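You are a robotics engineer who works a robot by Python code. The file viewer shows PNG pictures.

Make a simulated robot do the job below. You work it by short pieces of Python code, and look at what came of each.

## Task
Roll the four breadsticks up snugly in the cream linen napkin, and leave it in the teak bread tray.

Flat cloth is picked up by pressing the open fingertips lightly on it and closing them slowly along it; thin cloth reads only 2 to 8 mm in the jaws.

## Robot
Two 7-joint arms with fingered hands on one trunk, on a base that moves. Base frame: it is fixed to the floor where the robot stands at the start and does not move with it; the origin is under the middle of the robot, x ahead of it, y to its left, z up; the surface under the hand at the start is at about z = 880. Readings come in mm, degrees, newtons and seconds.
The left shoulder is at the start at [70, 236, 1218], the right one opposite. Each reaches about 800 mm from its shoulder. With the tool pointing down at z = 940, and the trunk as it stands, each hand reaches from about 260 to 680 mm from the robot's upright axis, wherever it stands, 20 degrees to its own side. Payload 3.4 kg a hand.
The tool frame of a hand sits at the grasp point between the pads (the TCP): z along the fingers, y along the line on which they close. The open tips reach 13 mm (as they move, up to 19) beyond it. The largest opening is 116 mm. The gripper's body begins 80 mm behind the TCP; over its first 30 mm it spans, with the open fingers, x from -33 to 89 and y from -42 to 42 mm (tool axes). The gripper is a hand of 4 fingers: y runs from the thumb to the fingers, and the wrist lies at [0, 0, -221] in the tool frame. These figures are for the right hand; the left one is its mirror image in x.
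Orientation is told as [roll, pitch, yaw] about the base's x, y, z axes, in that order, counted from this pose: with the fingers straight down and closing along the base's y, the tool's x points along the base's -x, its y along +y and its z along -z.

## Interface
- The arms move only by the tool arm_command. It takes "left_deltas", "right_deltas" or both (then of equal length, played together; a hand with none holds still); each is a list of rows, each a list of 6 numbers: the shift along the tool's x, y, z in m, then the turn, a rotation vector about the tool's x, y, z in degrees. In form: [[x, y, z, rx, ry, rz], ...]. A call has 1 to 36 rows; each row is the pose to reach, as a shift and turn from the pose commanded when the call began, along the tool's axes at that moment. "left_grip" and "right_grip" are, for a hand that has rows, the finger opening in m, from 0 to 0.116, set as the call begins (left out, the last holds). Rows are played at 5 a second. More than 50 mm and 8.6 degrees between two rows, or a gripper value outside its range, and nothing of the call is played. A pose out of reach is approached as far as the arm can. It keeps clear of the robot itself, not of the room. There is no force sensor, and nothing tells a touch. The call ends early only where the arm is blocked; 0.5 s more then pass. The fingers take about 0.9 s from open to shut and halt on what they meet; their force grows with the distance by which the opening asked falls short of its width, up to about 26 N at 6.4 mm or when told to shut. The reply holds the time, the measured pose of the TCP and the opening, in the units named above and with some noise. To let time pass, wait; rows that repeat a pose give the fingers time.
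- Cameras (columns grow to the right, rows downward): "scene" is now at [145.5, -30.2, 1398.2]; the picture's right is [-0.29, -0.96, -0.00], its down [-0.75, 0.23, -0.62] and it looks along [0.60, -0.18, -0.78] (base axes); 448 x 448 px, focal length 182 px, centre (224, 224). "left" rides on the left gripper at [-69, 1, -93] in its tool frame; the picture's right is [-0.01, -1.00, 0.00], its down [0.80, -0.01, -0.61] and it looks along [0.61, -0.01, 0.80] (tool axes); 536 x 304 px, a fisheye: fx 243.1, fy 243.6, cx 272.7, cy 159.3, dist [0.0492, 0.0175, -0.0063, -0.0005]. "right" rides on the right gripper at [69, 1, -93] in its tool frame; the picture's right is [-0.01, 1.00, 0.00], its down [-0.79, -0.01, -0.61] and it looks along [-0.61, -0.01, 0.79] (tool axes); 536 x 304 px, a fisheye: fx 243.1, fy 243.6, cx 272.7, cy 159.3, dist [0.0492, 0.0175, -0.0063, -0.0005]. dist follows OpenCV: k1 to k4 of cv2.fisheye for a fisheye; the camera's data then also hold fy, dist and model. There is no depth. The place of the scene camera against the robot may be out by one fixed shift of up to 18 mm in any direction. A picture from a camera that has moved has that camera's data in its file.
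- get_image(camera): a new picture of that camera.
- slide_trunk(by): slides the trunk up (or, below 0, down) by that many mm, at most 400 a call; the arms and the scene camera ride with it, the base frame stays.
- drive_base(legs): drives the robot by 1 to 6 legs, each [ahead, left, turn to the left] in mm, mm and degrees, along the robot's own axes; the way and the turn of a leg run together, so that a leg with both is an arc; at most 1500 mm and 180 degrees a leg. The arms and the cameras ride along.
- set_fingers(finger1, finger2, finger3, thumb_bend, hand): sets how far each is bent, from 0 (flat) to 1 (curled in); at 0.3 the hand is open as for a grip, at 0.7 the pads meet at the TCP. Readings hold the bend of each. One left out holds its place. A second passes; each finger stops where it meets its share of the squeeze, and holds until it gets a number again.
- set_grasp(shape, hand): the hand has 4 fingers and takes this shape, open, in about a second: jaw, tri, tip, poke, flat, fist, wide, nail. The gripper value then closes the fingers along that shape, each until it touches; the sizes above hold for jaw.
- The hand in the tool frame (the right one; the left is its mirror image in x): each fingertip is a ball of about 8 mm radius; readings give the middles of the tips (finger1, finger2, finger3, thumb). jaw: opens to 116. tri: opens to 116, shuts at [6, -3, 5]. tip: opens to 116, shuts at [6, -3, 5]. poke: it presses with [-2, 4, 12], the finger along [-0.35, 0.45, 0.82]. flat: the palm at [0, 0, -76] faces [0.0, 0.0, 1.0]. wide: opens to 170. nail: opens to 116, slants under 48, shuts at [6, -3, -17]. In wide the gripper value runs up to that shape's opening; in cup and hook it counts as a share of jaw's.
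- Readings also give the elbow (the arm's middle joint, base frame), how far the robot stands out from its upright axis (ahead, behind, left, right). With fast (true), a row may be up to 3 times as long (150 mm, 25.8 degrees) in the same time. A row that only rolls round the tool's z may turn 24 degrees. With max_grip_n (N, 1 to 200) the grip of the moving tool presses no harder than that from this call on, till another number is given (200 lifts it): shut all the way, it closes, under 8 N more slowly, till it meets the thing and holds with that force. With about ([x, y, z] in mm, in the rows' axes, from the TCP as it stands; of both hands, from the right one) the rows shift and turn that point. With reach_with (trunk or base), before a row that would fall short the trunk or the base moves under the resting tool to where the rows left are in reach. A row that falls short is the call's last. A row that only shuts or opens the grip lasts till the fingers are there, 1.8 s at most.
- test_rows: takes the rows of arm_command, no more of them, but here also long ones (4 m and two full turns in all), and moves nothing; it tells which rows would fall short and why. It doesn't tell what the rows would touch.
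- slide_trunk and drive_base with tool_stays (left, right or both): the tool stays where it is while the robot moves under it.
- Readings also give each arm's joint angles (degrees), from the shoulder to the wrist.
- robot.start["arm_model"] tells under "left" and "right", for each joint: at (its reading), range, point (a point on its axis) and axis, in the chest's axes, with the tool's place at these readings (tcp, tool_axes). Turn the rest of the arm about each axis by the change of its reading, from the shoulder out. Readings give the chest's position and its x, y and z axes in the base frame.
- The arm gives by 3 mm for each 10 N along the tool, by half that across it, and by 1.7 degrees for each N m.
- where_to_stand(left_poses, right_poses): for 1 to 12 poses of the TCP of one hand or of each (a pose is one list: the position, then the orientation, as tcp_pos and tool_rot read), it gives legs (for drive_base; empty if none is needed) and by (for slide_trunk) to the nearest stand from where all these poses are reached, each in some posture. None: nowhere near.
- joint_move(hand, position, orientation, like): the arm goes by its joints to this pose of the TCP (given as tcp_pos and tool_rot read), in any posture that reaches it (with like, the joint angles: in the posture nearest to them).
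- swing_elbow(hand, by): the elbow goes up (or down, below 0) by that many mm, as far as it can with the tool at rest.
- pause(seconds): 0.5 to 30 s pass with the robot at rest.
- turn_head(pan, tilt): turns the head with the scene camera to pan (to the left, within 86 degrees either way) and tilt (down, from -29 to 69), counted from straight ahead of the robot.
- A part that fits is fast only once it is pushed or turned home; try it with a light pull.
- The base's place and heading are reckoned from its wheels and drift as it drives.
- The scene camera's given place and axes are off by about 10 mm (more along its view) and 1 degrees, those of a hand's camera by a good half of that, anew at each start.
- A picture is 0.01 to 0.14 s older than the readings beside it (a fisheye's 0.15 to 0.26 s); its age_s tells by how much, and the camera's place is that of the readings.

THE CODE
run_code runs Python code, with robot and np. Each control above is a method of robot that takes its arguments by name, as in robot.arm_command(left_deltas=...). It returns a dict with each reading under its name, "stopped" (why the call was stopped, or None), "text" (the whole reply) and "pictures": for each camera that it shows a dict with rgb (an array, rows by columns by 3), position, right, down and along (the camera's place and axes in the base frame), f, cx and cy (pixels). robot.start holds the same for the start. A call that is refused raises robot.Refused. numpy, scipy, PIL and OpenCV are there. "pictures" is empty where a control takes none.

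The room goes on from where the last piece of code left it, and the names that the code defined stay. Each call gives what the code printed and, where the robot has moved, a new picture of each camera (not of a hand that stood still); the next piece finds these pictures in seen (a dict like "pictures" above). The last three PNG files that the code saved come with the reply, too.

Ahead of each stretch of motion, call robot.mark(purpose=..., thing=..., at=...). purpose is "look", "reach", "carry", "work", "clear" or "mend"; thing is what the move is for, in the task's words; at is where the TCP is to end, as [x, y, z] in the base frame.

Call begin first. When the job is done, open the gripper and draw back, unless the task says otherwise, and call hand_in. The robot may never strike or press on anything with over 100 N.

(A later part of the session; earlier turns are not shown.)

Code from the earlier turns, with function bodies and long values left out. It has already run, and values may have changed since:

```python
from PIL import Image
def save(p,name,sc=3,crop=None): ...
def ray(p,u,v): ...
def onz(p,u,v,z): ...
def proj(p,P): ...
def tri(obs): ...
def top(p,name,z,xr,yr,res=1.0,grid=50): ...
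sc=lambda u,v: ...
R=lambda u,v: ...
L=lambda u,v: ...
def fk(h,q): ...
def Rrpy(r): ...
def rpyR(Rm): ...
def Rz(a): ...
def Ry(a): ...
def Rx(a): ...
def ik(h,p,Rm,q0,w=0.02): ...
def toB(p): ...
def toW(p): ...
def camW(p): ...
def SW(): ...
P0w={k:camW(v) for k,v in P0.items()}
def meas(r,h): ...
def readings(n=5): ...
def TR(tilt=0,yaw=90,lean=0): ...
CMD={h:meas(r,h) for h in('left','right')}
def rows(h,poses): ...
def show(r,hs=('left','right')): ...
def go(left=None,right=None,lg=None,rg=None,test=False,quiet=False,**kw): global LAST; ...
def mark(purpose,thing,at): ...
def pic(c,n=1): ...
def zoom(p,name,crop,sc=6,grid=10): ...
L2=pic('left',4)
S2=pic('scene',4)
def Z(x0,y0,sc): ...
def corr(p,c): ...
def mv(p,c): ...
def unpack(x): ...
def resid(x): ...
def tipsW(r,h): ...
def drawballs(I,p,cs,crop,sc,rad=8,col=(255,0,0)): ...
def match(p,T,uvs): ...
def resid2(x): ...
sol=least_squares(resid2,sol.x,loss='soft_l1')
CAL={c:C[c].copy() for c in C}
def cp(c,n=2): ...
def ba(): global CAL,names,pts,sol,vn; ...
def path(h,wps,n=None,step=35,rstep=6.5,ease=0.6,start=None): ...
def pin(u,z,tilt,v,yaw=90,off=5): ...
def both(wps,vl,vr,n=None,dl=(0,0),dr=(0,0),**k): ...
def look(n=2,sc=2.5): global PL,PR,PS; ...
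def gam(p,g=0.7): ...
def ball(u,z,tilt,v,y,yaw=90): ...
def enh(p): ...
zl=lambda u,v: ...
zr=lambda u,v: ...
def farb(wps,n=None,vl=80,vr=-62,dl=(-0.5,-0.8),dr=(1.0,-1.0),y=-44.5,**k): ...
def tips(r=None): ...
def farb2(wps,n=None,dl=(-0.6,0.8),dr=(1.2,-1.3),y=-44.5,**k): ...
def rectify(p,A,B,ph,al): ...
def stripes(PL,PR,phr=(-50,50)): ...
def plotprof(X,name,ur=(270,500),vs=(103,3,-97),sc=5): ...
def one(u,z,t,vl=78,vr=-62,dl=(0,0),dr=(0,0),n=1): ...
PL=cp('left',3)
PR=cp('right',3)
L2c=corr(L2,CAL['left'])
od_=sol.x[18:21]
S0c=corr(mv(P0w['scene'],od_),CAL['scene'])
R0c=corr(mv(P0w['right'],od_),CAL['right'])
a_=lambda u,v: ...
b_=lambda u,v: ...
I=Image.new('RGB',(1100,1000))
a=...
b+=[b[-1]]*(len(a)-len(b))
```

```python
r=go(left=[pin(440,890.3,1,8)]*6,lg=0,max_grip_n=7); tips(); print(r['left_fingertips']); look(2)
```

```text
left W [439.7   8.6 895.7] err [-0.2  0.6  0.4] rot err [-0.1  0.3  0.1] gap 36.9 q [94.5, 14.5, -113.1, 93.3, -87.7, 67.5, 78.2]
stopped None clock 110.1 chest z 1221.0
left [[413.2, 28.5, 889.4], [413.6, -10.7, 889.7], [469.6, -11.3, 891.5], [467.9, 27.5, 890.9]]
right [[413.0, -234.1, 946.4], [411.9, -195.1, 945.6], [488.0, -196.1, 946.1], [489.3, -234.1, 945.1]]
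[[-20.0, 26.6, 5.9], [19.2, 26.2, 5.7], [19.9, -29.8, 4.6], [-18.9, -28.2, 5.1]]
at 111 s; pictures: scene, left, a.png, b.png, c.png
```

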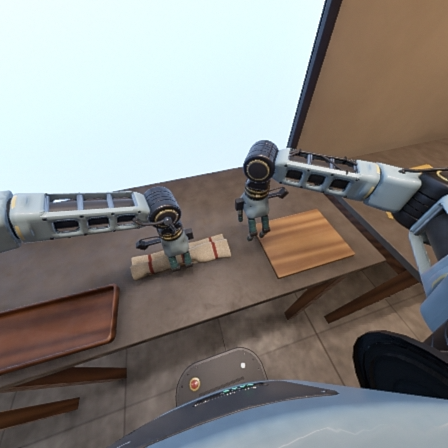

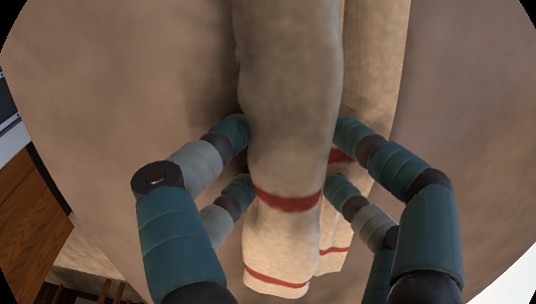

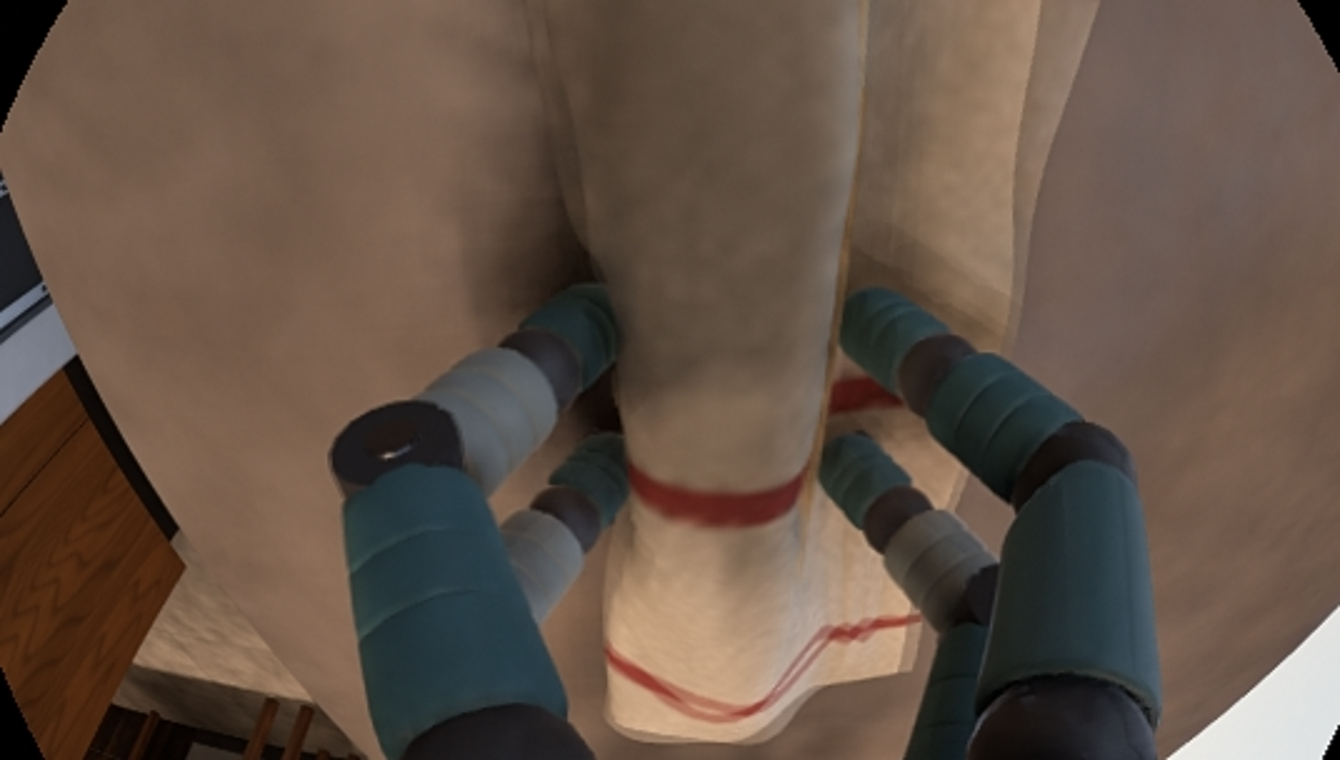

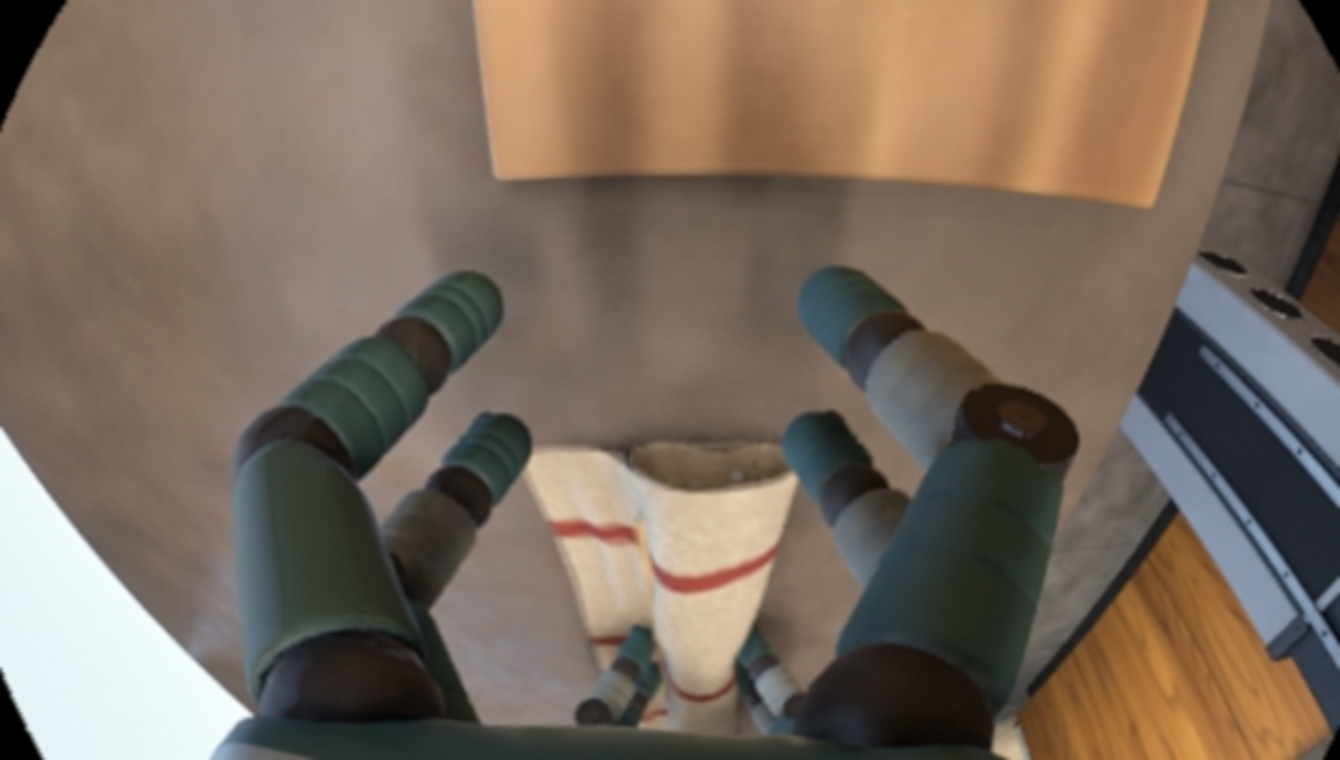

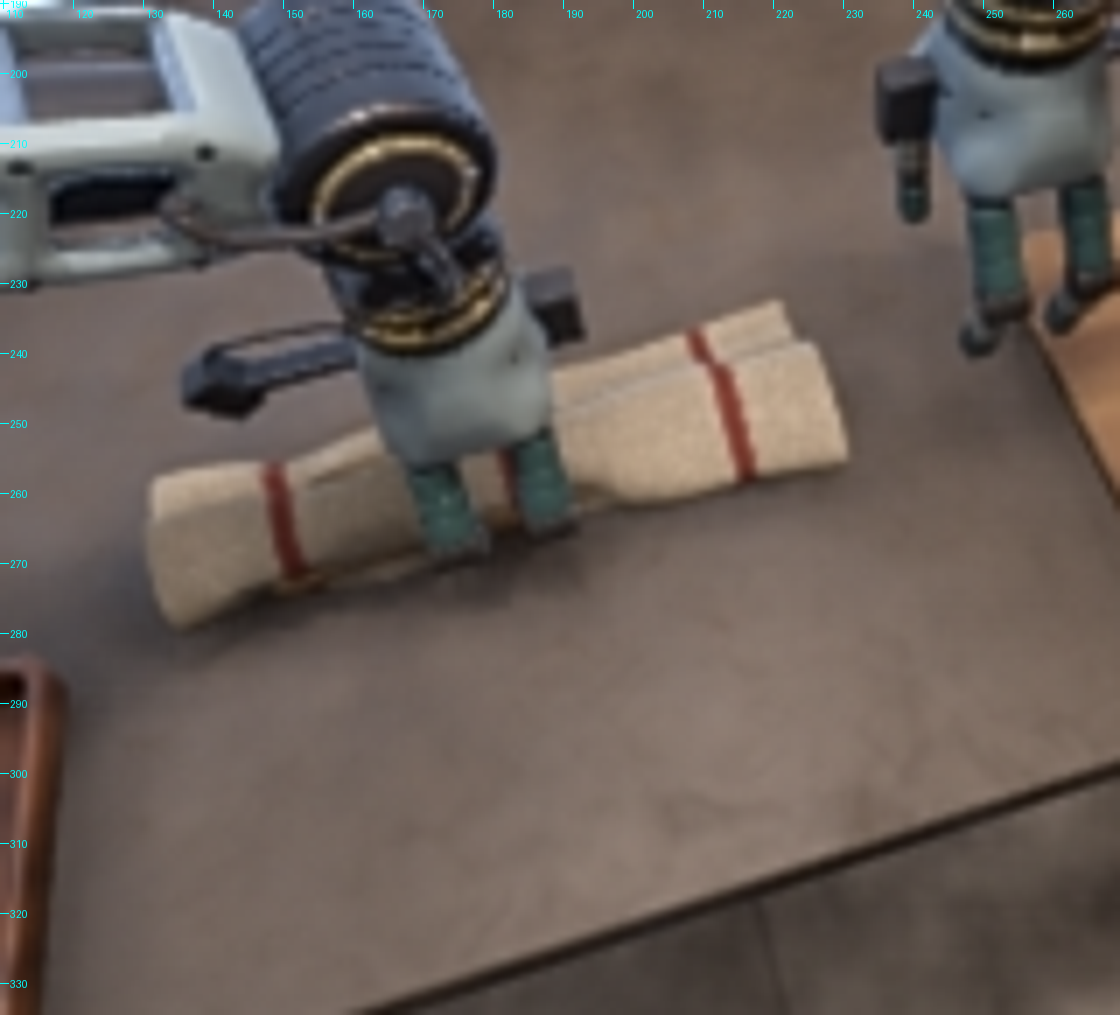

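```python
PL=cp('left',1); PR=cp('right',1); PS=cp('scene',4)
save(gam(PL),'a.png',2.5); zoom(gam(PR),'b.png',(190,160,350,300),7); zoom(PS,'c.png',(120,220,240,290),10)
```

```text
at 115 s; pictures: a.png, b.png, c.png
```

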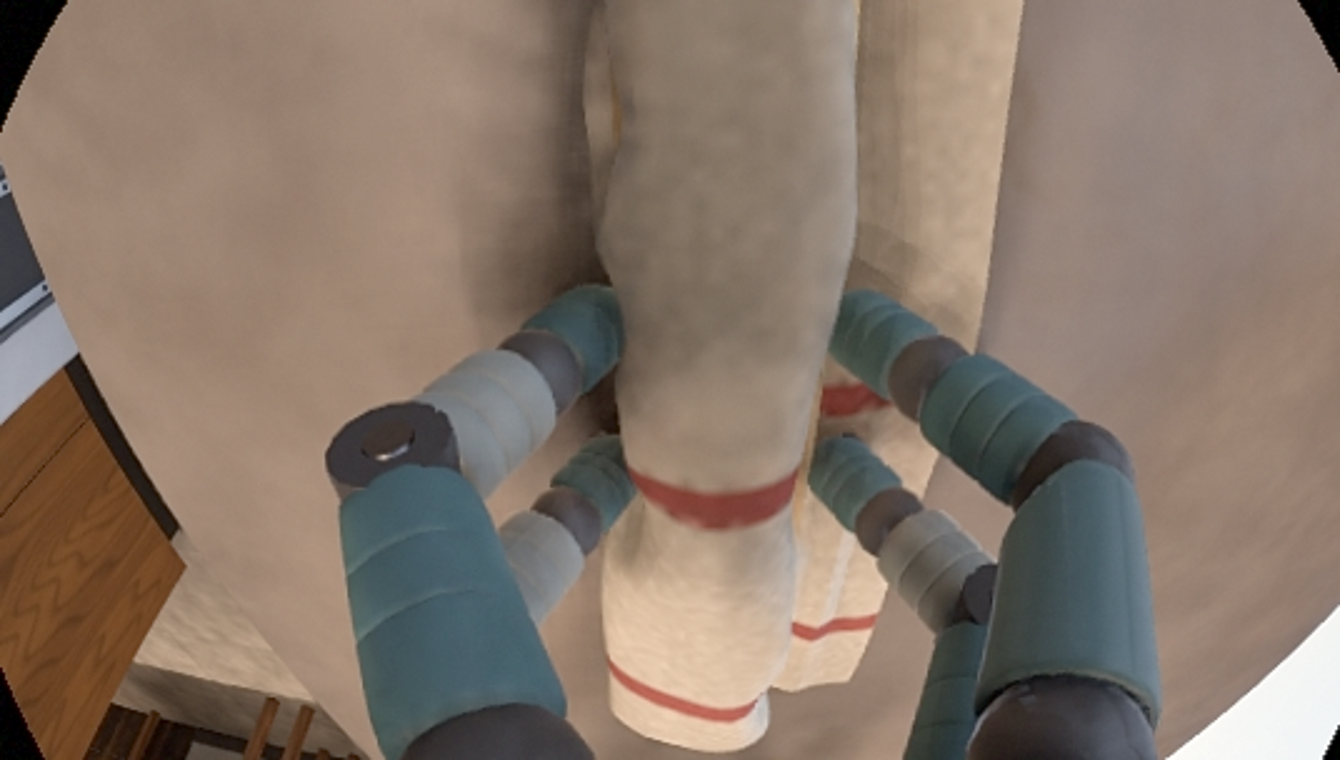

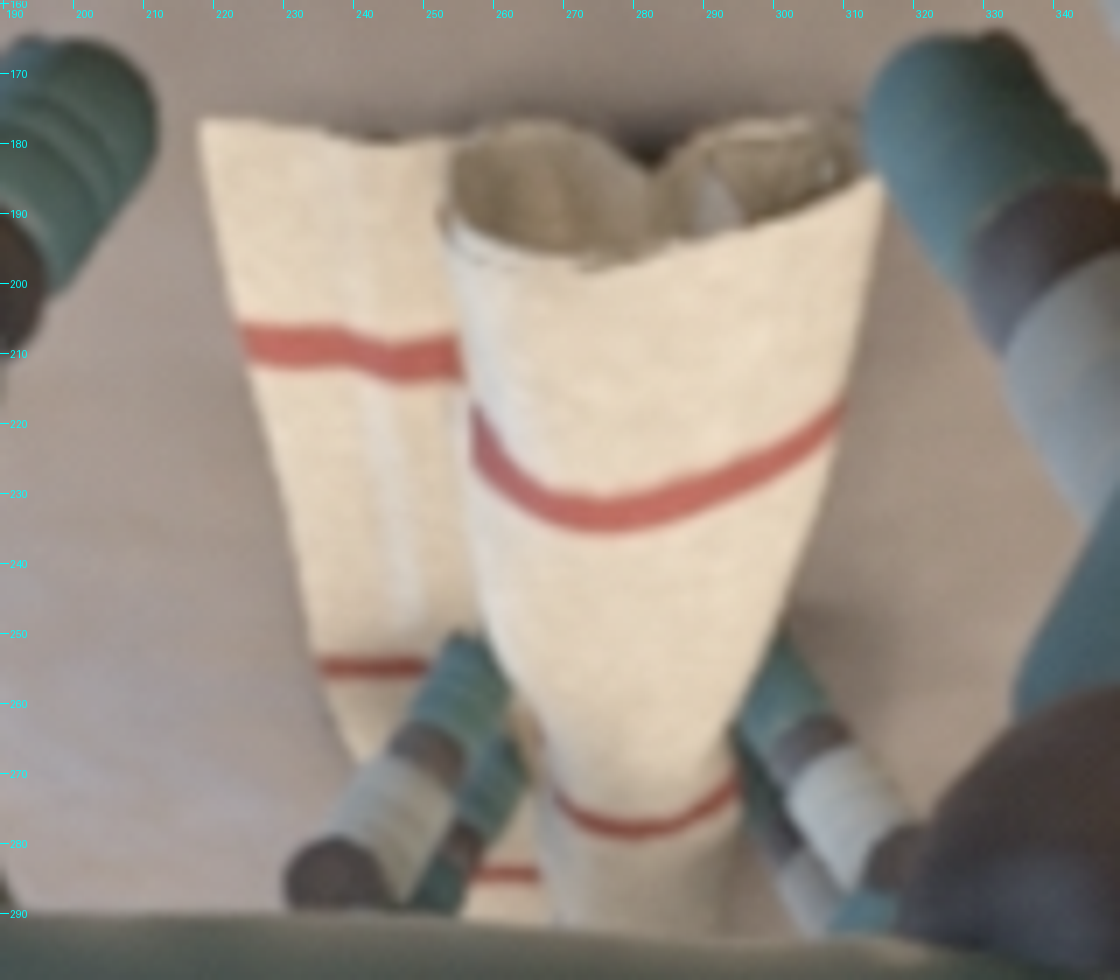

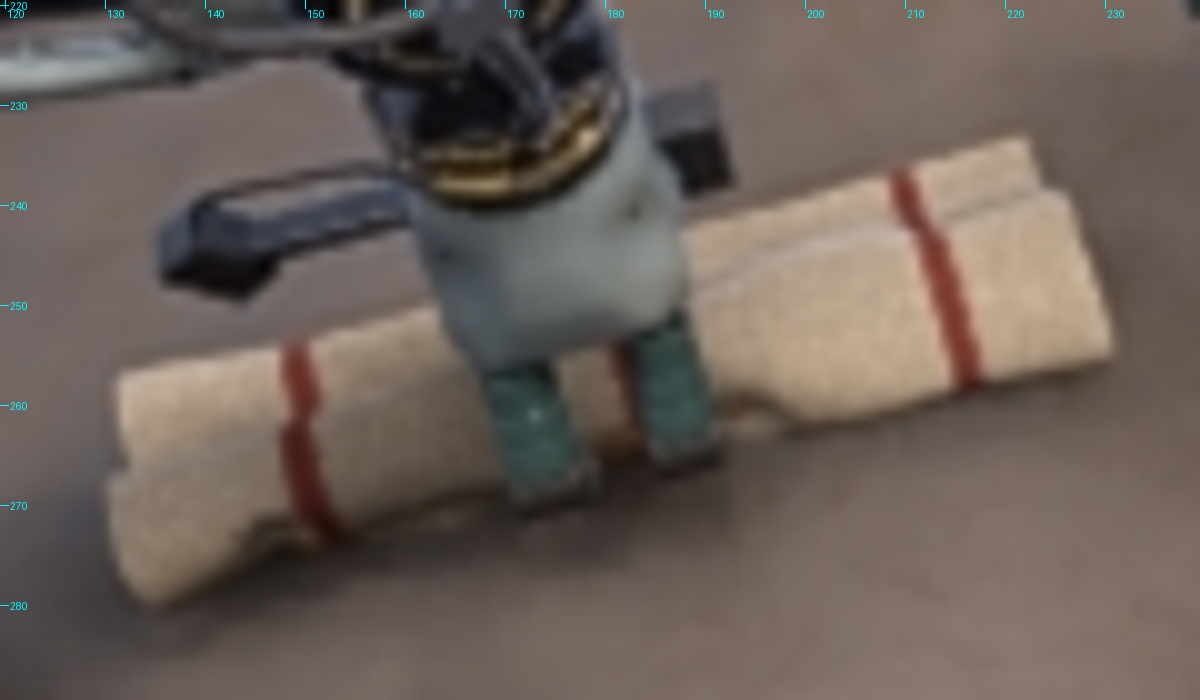

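```python
mark("mend","cream linen napkin",(440,8,895))
r=go(left=[pin(440,890.6,1,8)]*3,lg=54); tips()
PL=cp('left',1); PR=cp('right',1); PS=cp('scene',3)
save(gam(PL),'a.png',2.5); zoom(gam(PR),'b.png',(190,160,350,300),7); zoom(PS,'c.png',(120,220,240,290),10)
```

```text
left W [439.5   8.3 895.8] err [-0.4  0.3  0.2] rot err [-0.1  0.3  0.1] gap 54.4 q [94.5, 14.4, -113.1, 93.3, -87.6, 67.6, 78.2]
stopped None clock 116.4 chest z 1221.0
left [[403.9, 26.7, 891.2], [404.3, -11.0, 891.5], [474.4, -10.8, 892.4], [475.0, 27.4, 892.1]]
right [[413.1, -234.1, 946.5], [412.0, -195.1, 945.7], [488.1, -196.1, 946.2], [489.4, -234.1, 945.2]]
at 117 s; pictures: scene, left, a.png, b.png, c.png
```

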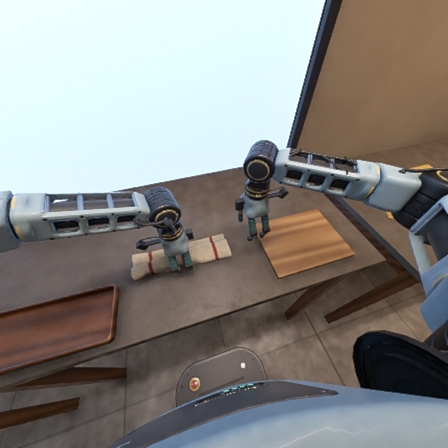

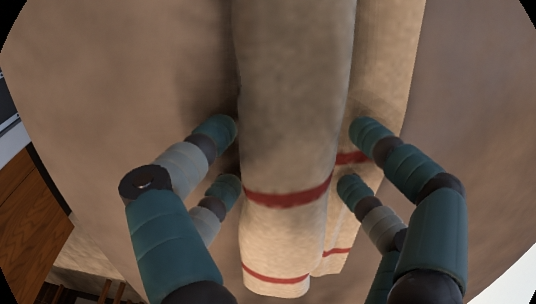

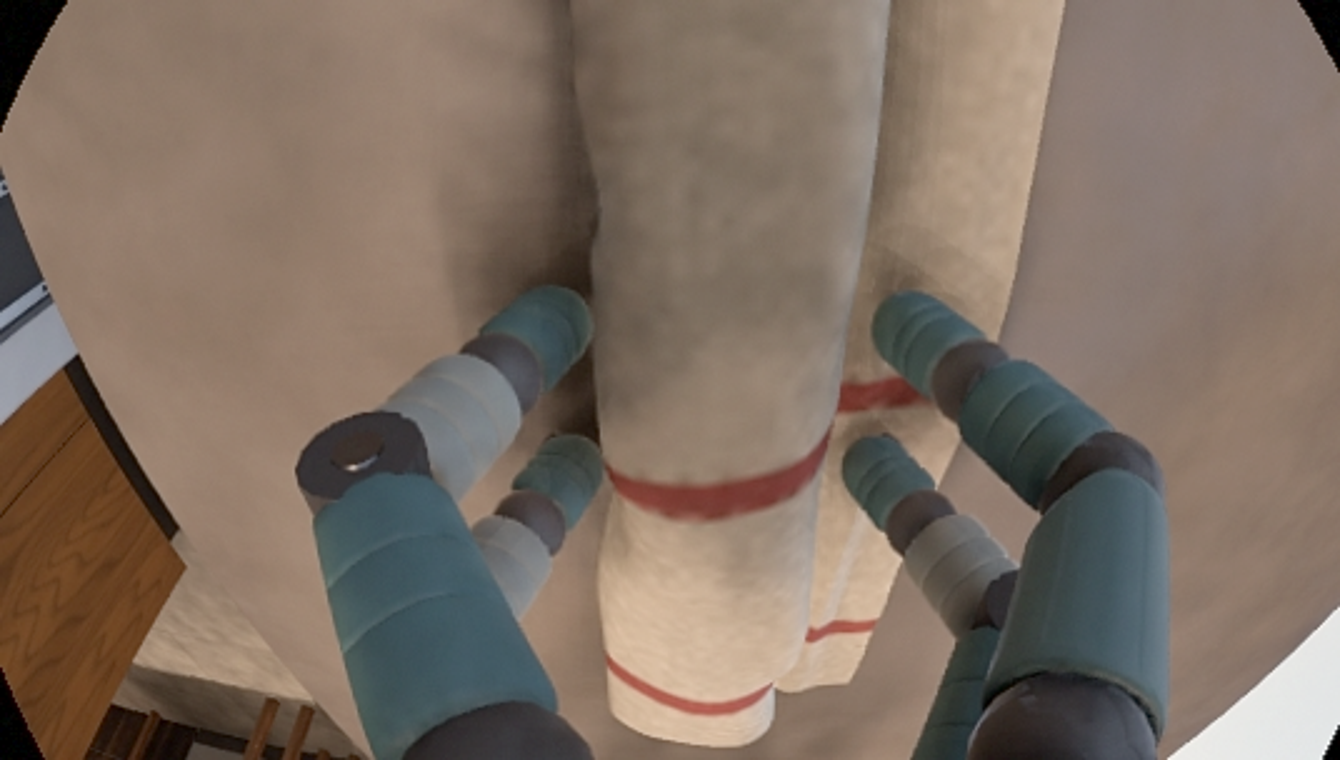

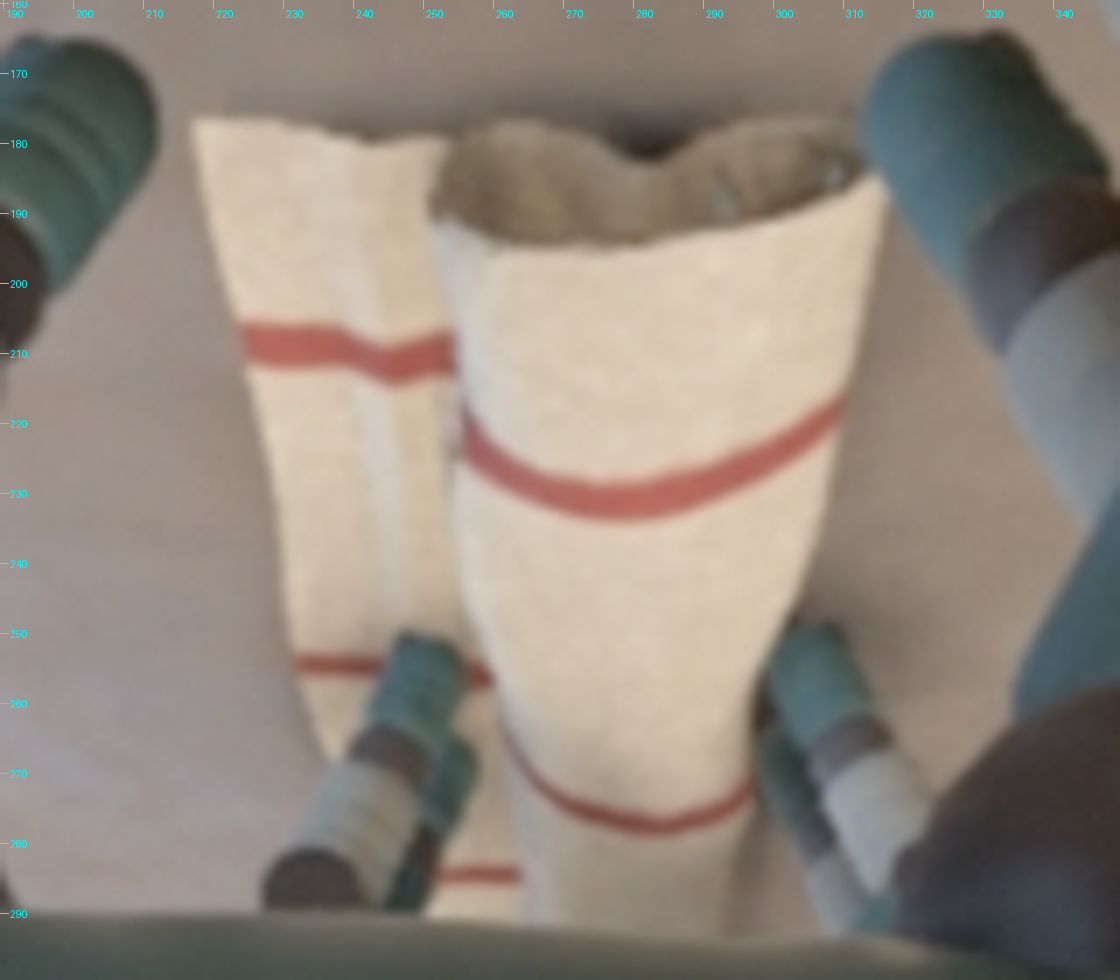

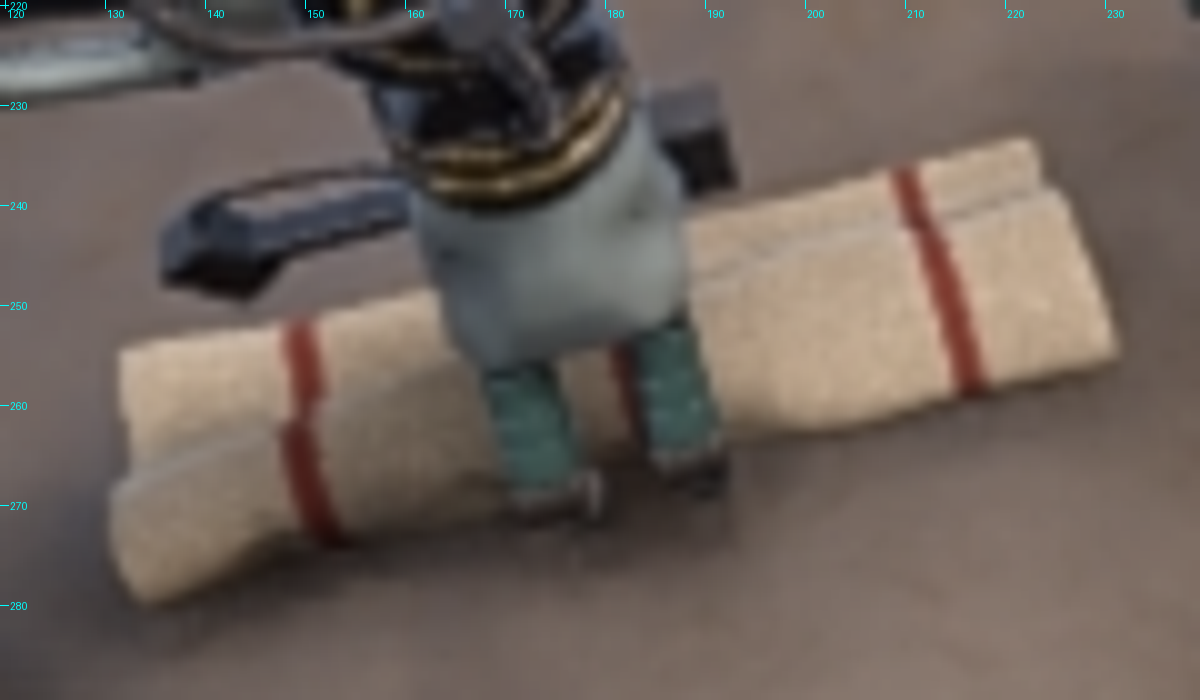

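```python
PL=cp('left',2); PR=cp('right',2)
X=stripes(PL,PR,(-60,60)); X=X[X[:,0]>380]; plotprof(X,'a.png',ur=(380,530),sc=6,vs=(3,-97))
top(enh(PL),'b.png',893,(390,530),(-160,100),0.25,grid=10)
top(enh(PR),'c.png',885,(390,530),(-160,100),0.25,grid=10)
```

```text
at 117 s; pictures: a.png, b.png, c.png
```

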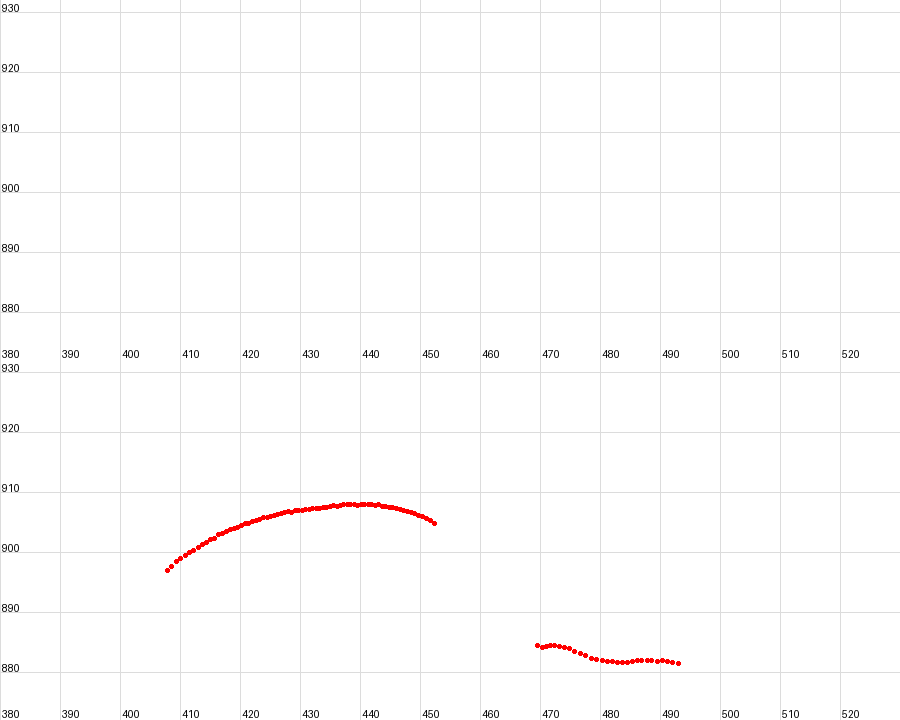

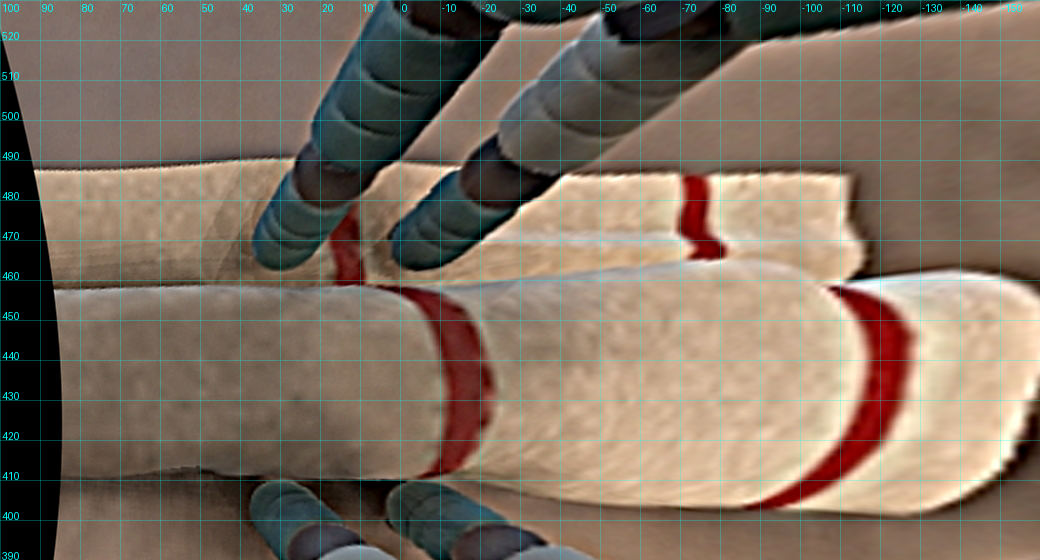

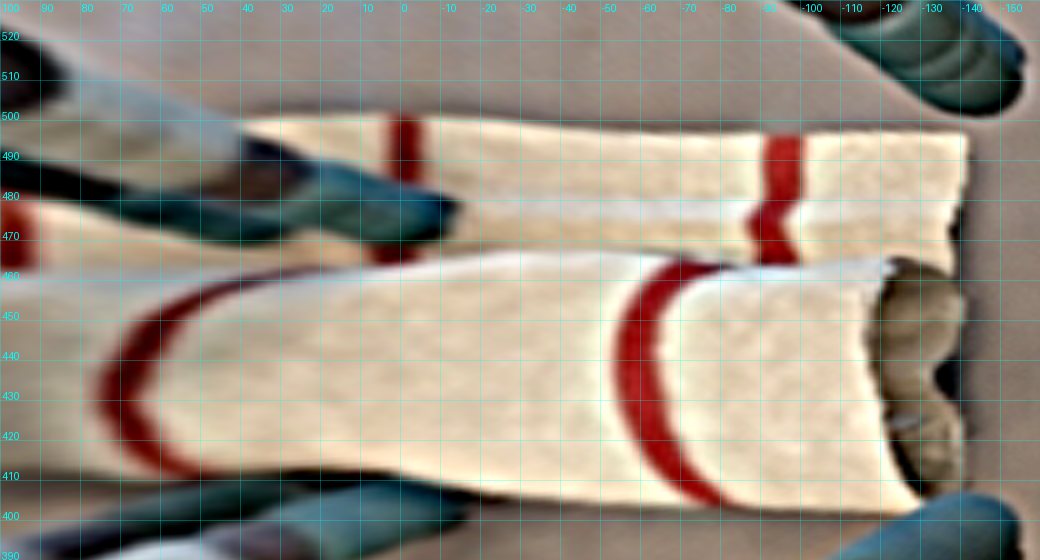

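```python
import inspect
look(3)
print(CMD)
```

```text
{'left': (array([439.91273797,   8.        , 895.59923848]), array([[-2.22010786e-16, -9.99847695e-01,  1.74524064e-02],
       [-1.00000000e+00,  2.22044605e-16,  0.00000000e+00],
       [-3.87521269e-18, -1.74524064e-02, -9.99847695e-01]])), 'right': (array([ 450., -215.,  950.]), array([[-3.33066907e-16, -1.00000000e+00,  0.00000000e+00],
       [-1.00000000e+00,  3.33066907e-16,  0.00000000e+00],
       [-0.00000000e+00,  0.00000000e+00, -1.00000000e+00]]))}
at 117 s; pictures: a.png, b.png, c.png
```

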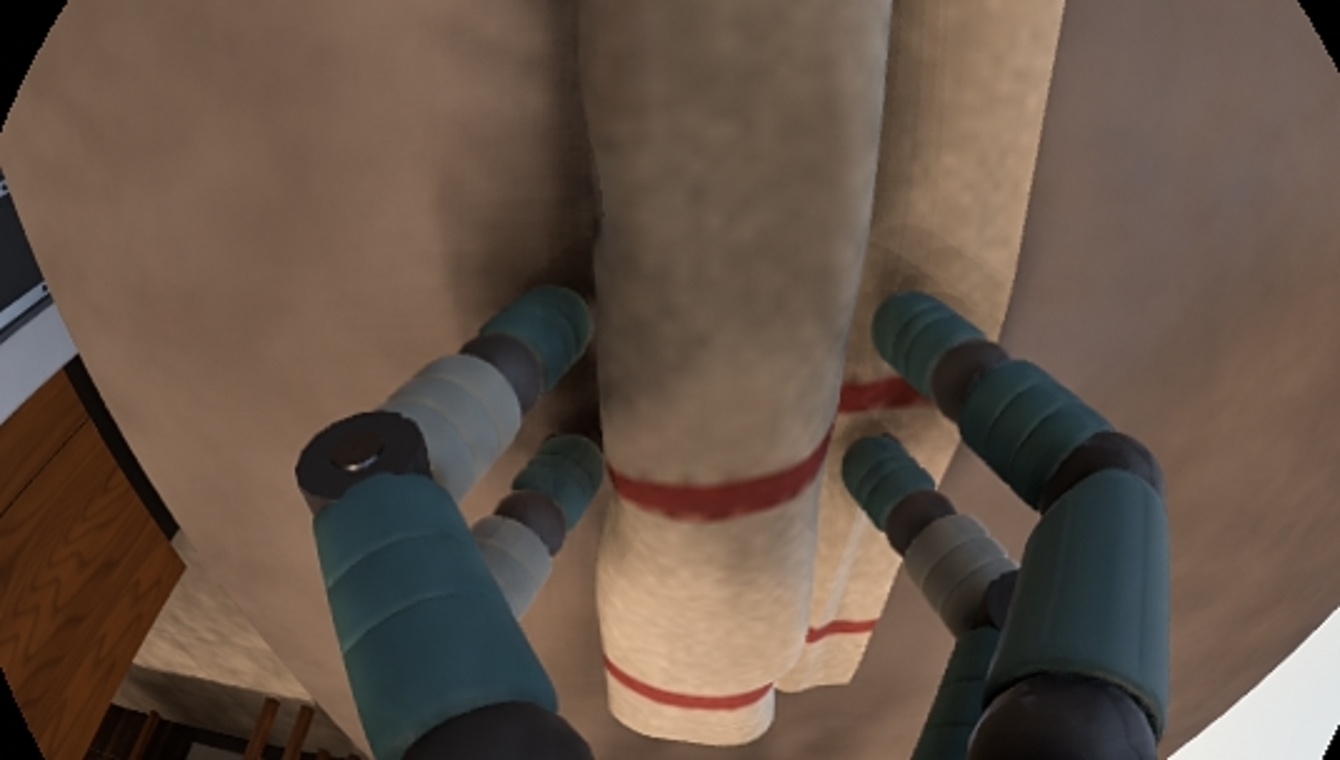

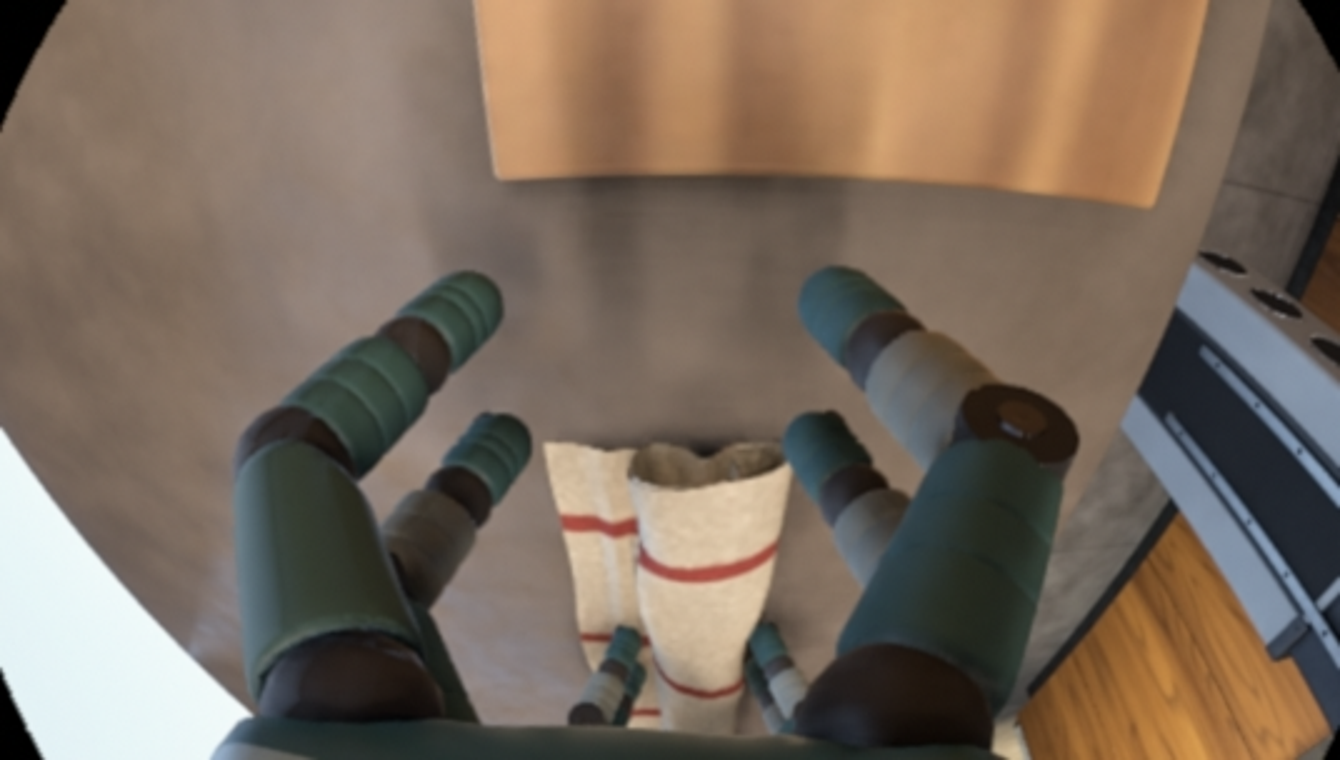

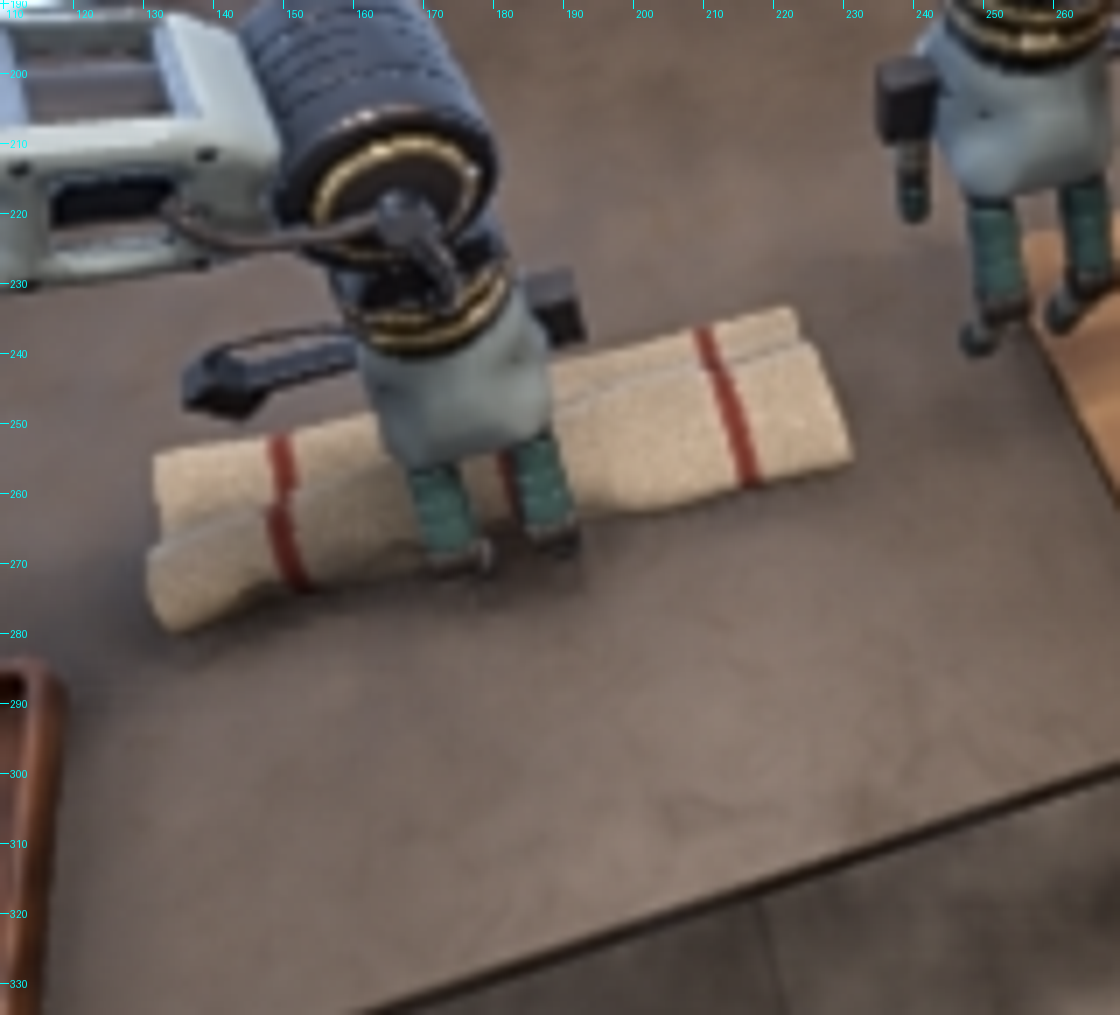

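```python
YAW=88.3
tst=path('left',[pin(440,945,1,8),pin(370,968,1,190,89),pin(292,960,1,373,YAW),pin(305,932,1,373,YAW),pin(352,896,1,373,YAW)],n=30)
go(left=tst,test=True)
mark('reach','breadsticks rolled in the napkin',CMD['left'][0])
r=go(left=[CMD['left']],lg=0,max_grip_n=2.5); tips()
print({k:r[k] for k in r if 'open' in k.lower()})
print(r['text'][:900])
look(1)
```

```text
every row is in reach
left fingertips at the last pose, as now bent (base frame): [[658.0, 283.0, 896.0], [642.0, 248.0, 896.0], [705.0, 218.0, 897.0], [721.0, 252.0, 897.0]]
left W [438.    7.6 896. ] err [-1.9 -0.4  0.4] rot err [-0.1  0.2  0.1] gap 35.5 q [94.6, 14.5, -113.1, 93.4, -87.6, 67.6, 78.2]
stopped None clock 118.7 chest z 1221.0
left [[408.3, 26.6, 890.0], [410.6, -11.4, 889.4], [466.2, -11.1, 891.3], [465.3, 26.2, 890.2]]
right [[413.0, -234.1, 946.5], [411.9, -195.1, 945.7], [488.0, -196.1, 946.2], [489.3, -234.1, 945.2]]
{}
clock: 118.7
left_tcp_pos: [613.1, -118.9, 896.0]
left_tool_rot: [-0.8, 0.1, 66.1]
left_finger_gap: 35.5
left_shape: jaw
left_bend: [0.56, 0.56, 0.56, 0.58]
left_fingertips: [[-19.1, 29.7, 5.6], [18.9, 27.5, 6.2], [18.7, -28.1, 5.1], [-18.6, -27.3, 6.1]]
left_joint angles: [94.6, 14.5, -113.1, 93.4, -87.6, 67.6, 78.2]
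left_elbow: [640.6, 167.0, 1228.4]
right_tcp_pos: [533.6, -327.5, 950.7]
right_tool_rot: [0.0, -0.1, 66.0]
right_finger_gap: 59.7
right_shape: jaw
right_bend: [0.5, 0.5, 0.5, 0.49]
right_fingertips: [[18.8, 37.2, 4.2], [-20.2, 38.3, 5.0], [-19.2, -37.8, 4.5], [18.8, -39.1, 5.5]]
right_joint angles: [72.2, 54.3, -77.5, 109.6, 79.5, -91.3, -126.3]
right_elbow: [255.5, -447.3, 1173.2]
left joints allow a turn about the tool's z of: [250.0, -90.0]
trunk travel left (down, up): [-725.0, 215.0]
robot x, y, heading: [209.9, 52.4, -24.4]
stands out: [516.0, 263.0, 345.0, 512.0]
che
at 119 s; pictures: scene, left, a.png, b.png, c.png
```

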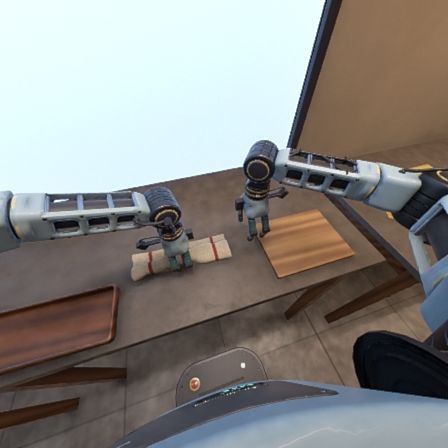

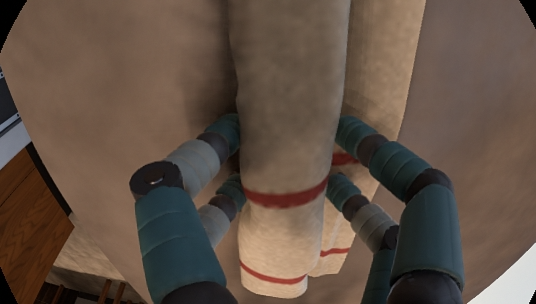

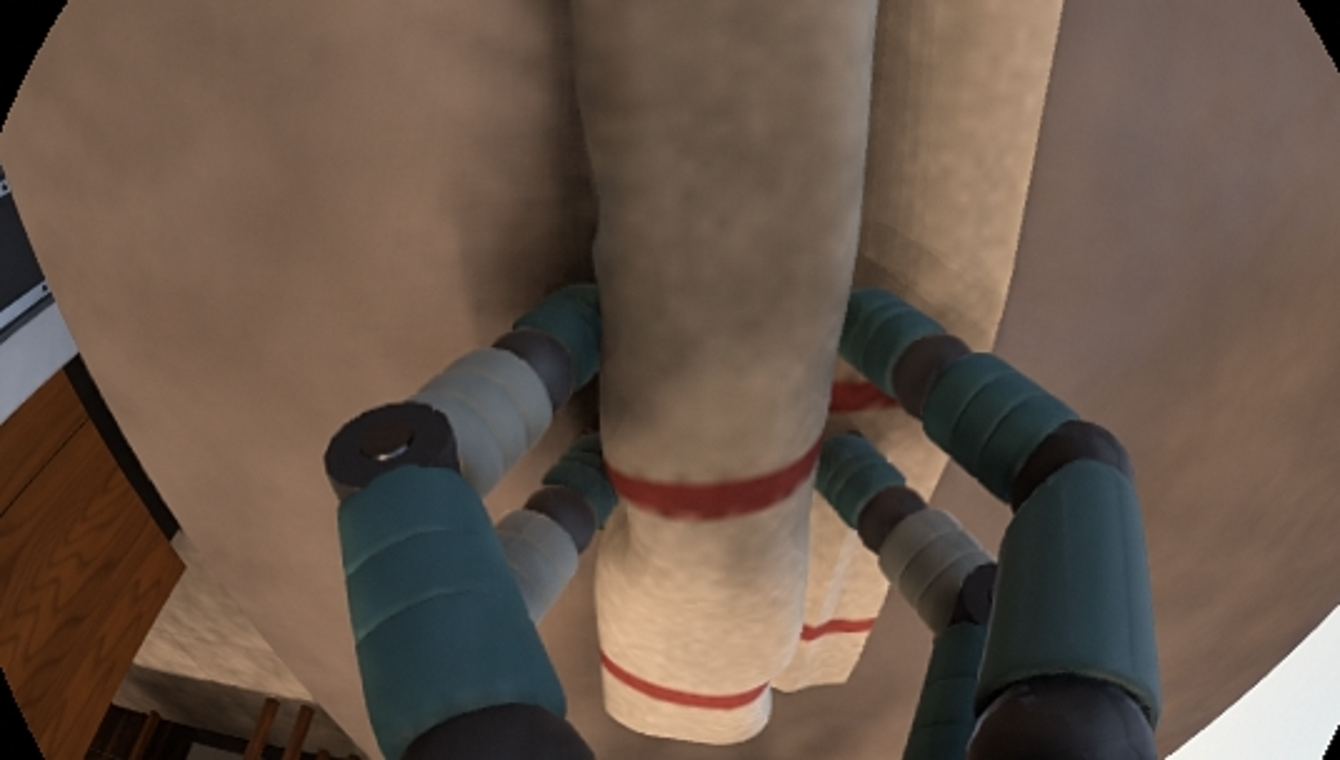

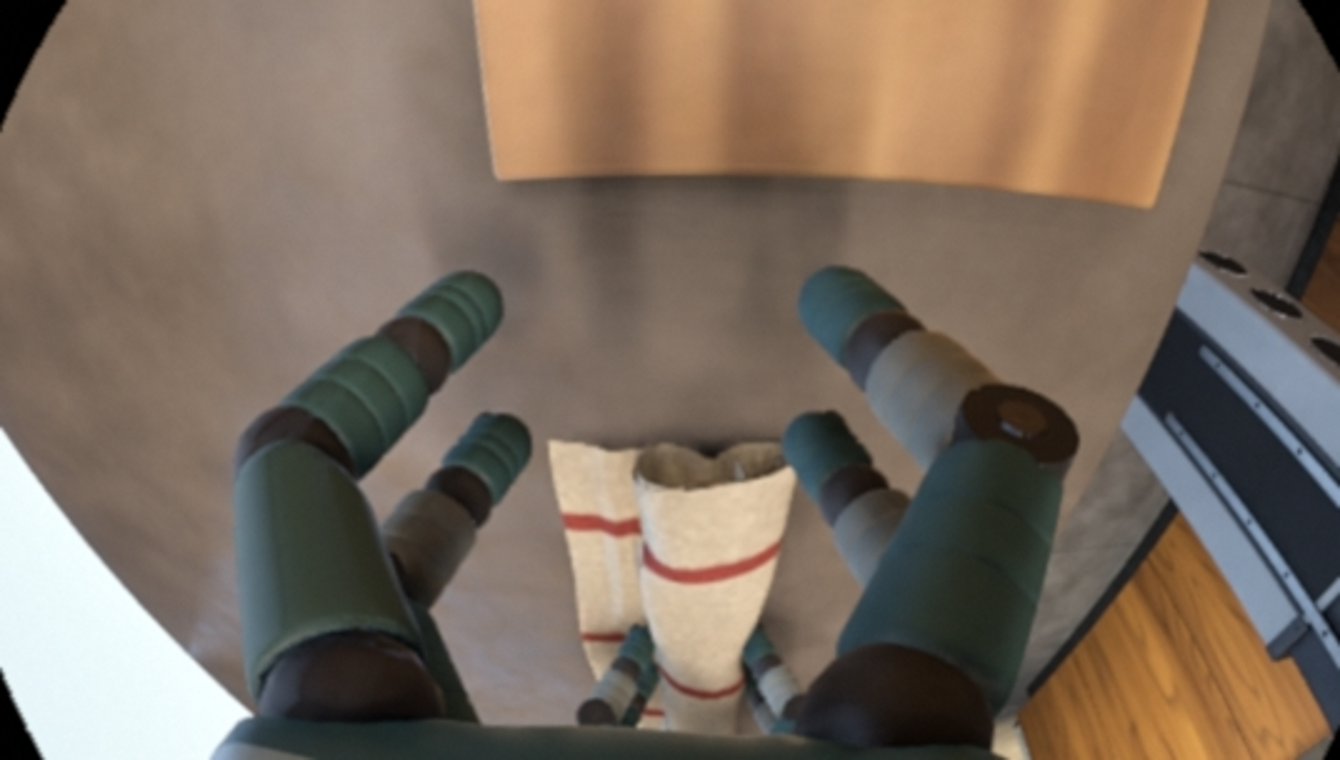

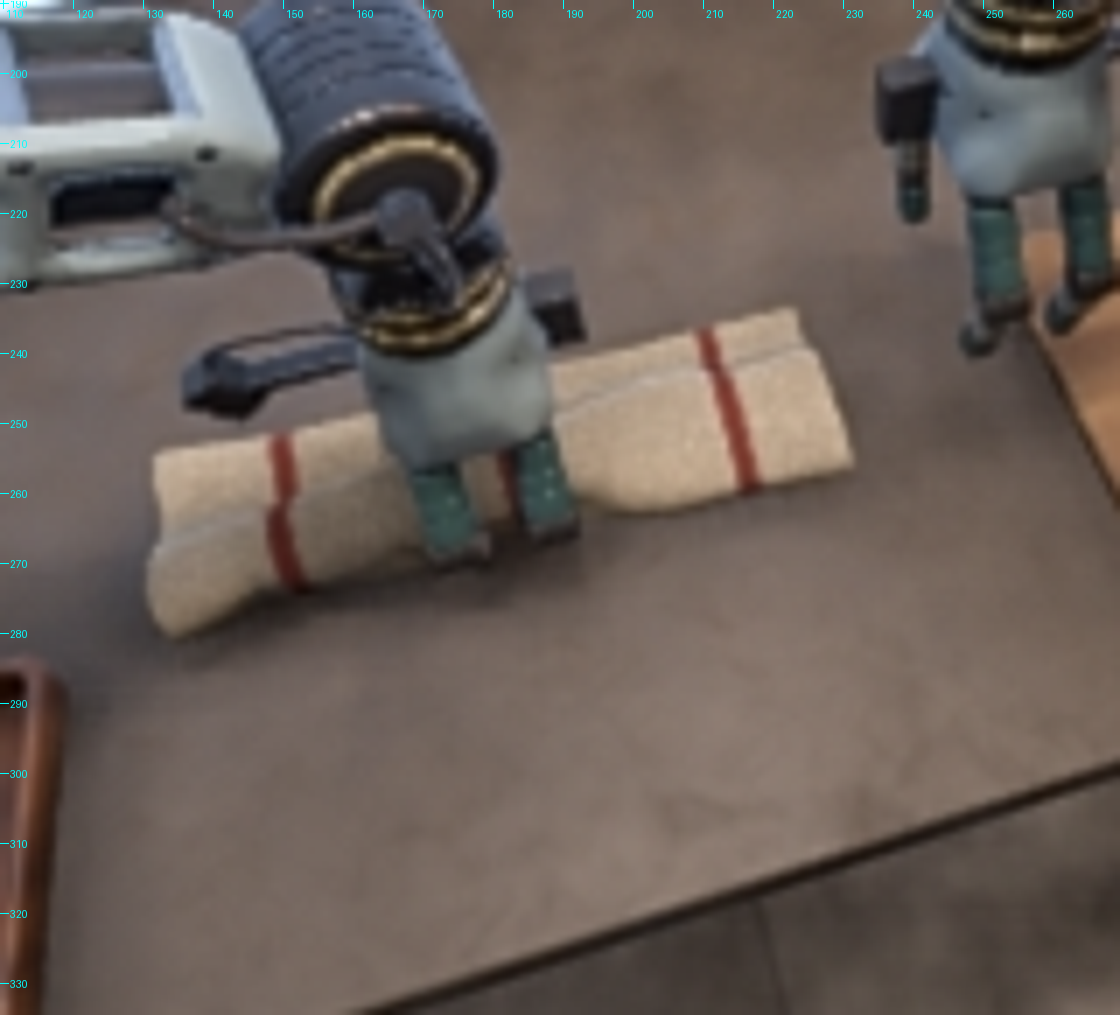

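```python
mark('carry','breadsticks rolled in the napkin',pin(350,896,1,373,YAW)[0])
L=path('left',[pin(440,915,1,8),pin(436,944,1,16)],n=8,ease=0.8)
r=go(left=L); tips()
look(1)
```

```text
left W [435.4  15.5 948.5] err [-0.5 -0.5 -0.5] rot err [-0.1  0.3  0.1] gap 36.6 q [101.2, 17.8, -110.4, 98.3, -82.5, 71.7, 78.0]
stopped None clock 121.6 chest z 1219.8
left [[405.8, 34.6, 942.5], [407.2, -3.8, 943.8], [462.8, -3.5, 943.4], [461.5, 34.1, 944.6]]
right [[413.3, -234.4, 945.9], [412.2, -195.4, 945.1], [488.3, -196.4, 945.6], [489.6, -234.4, 944.6]]
at 122 s; pictures: scene, left, a.png, b.png, c.png
```

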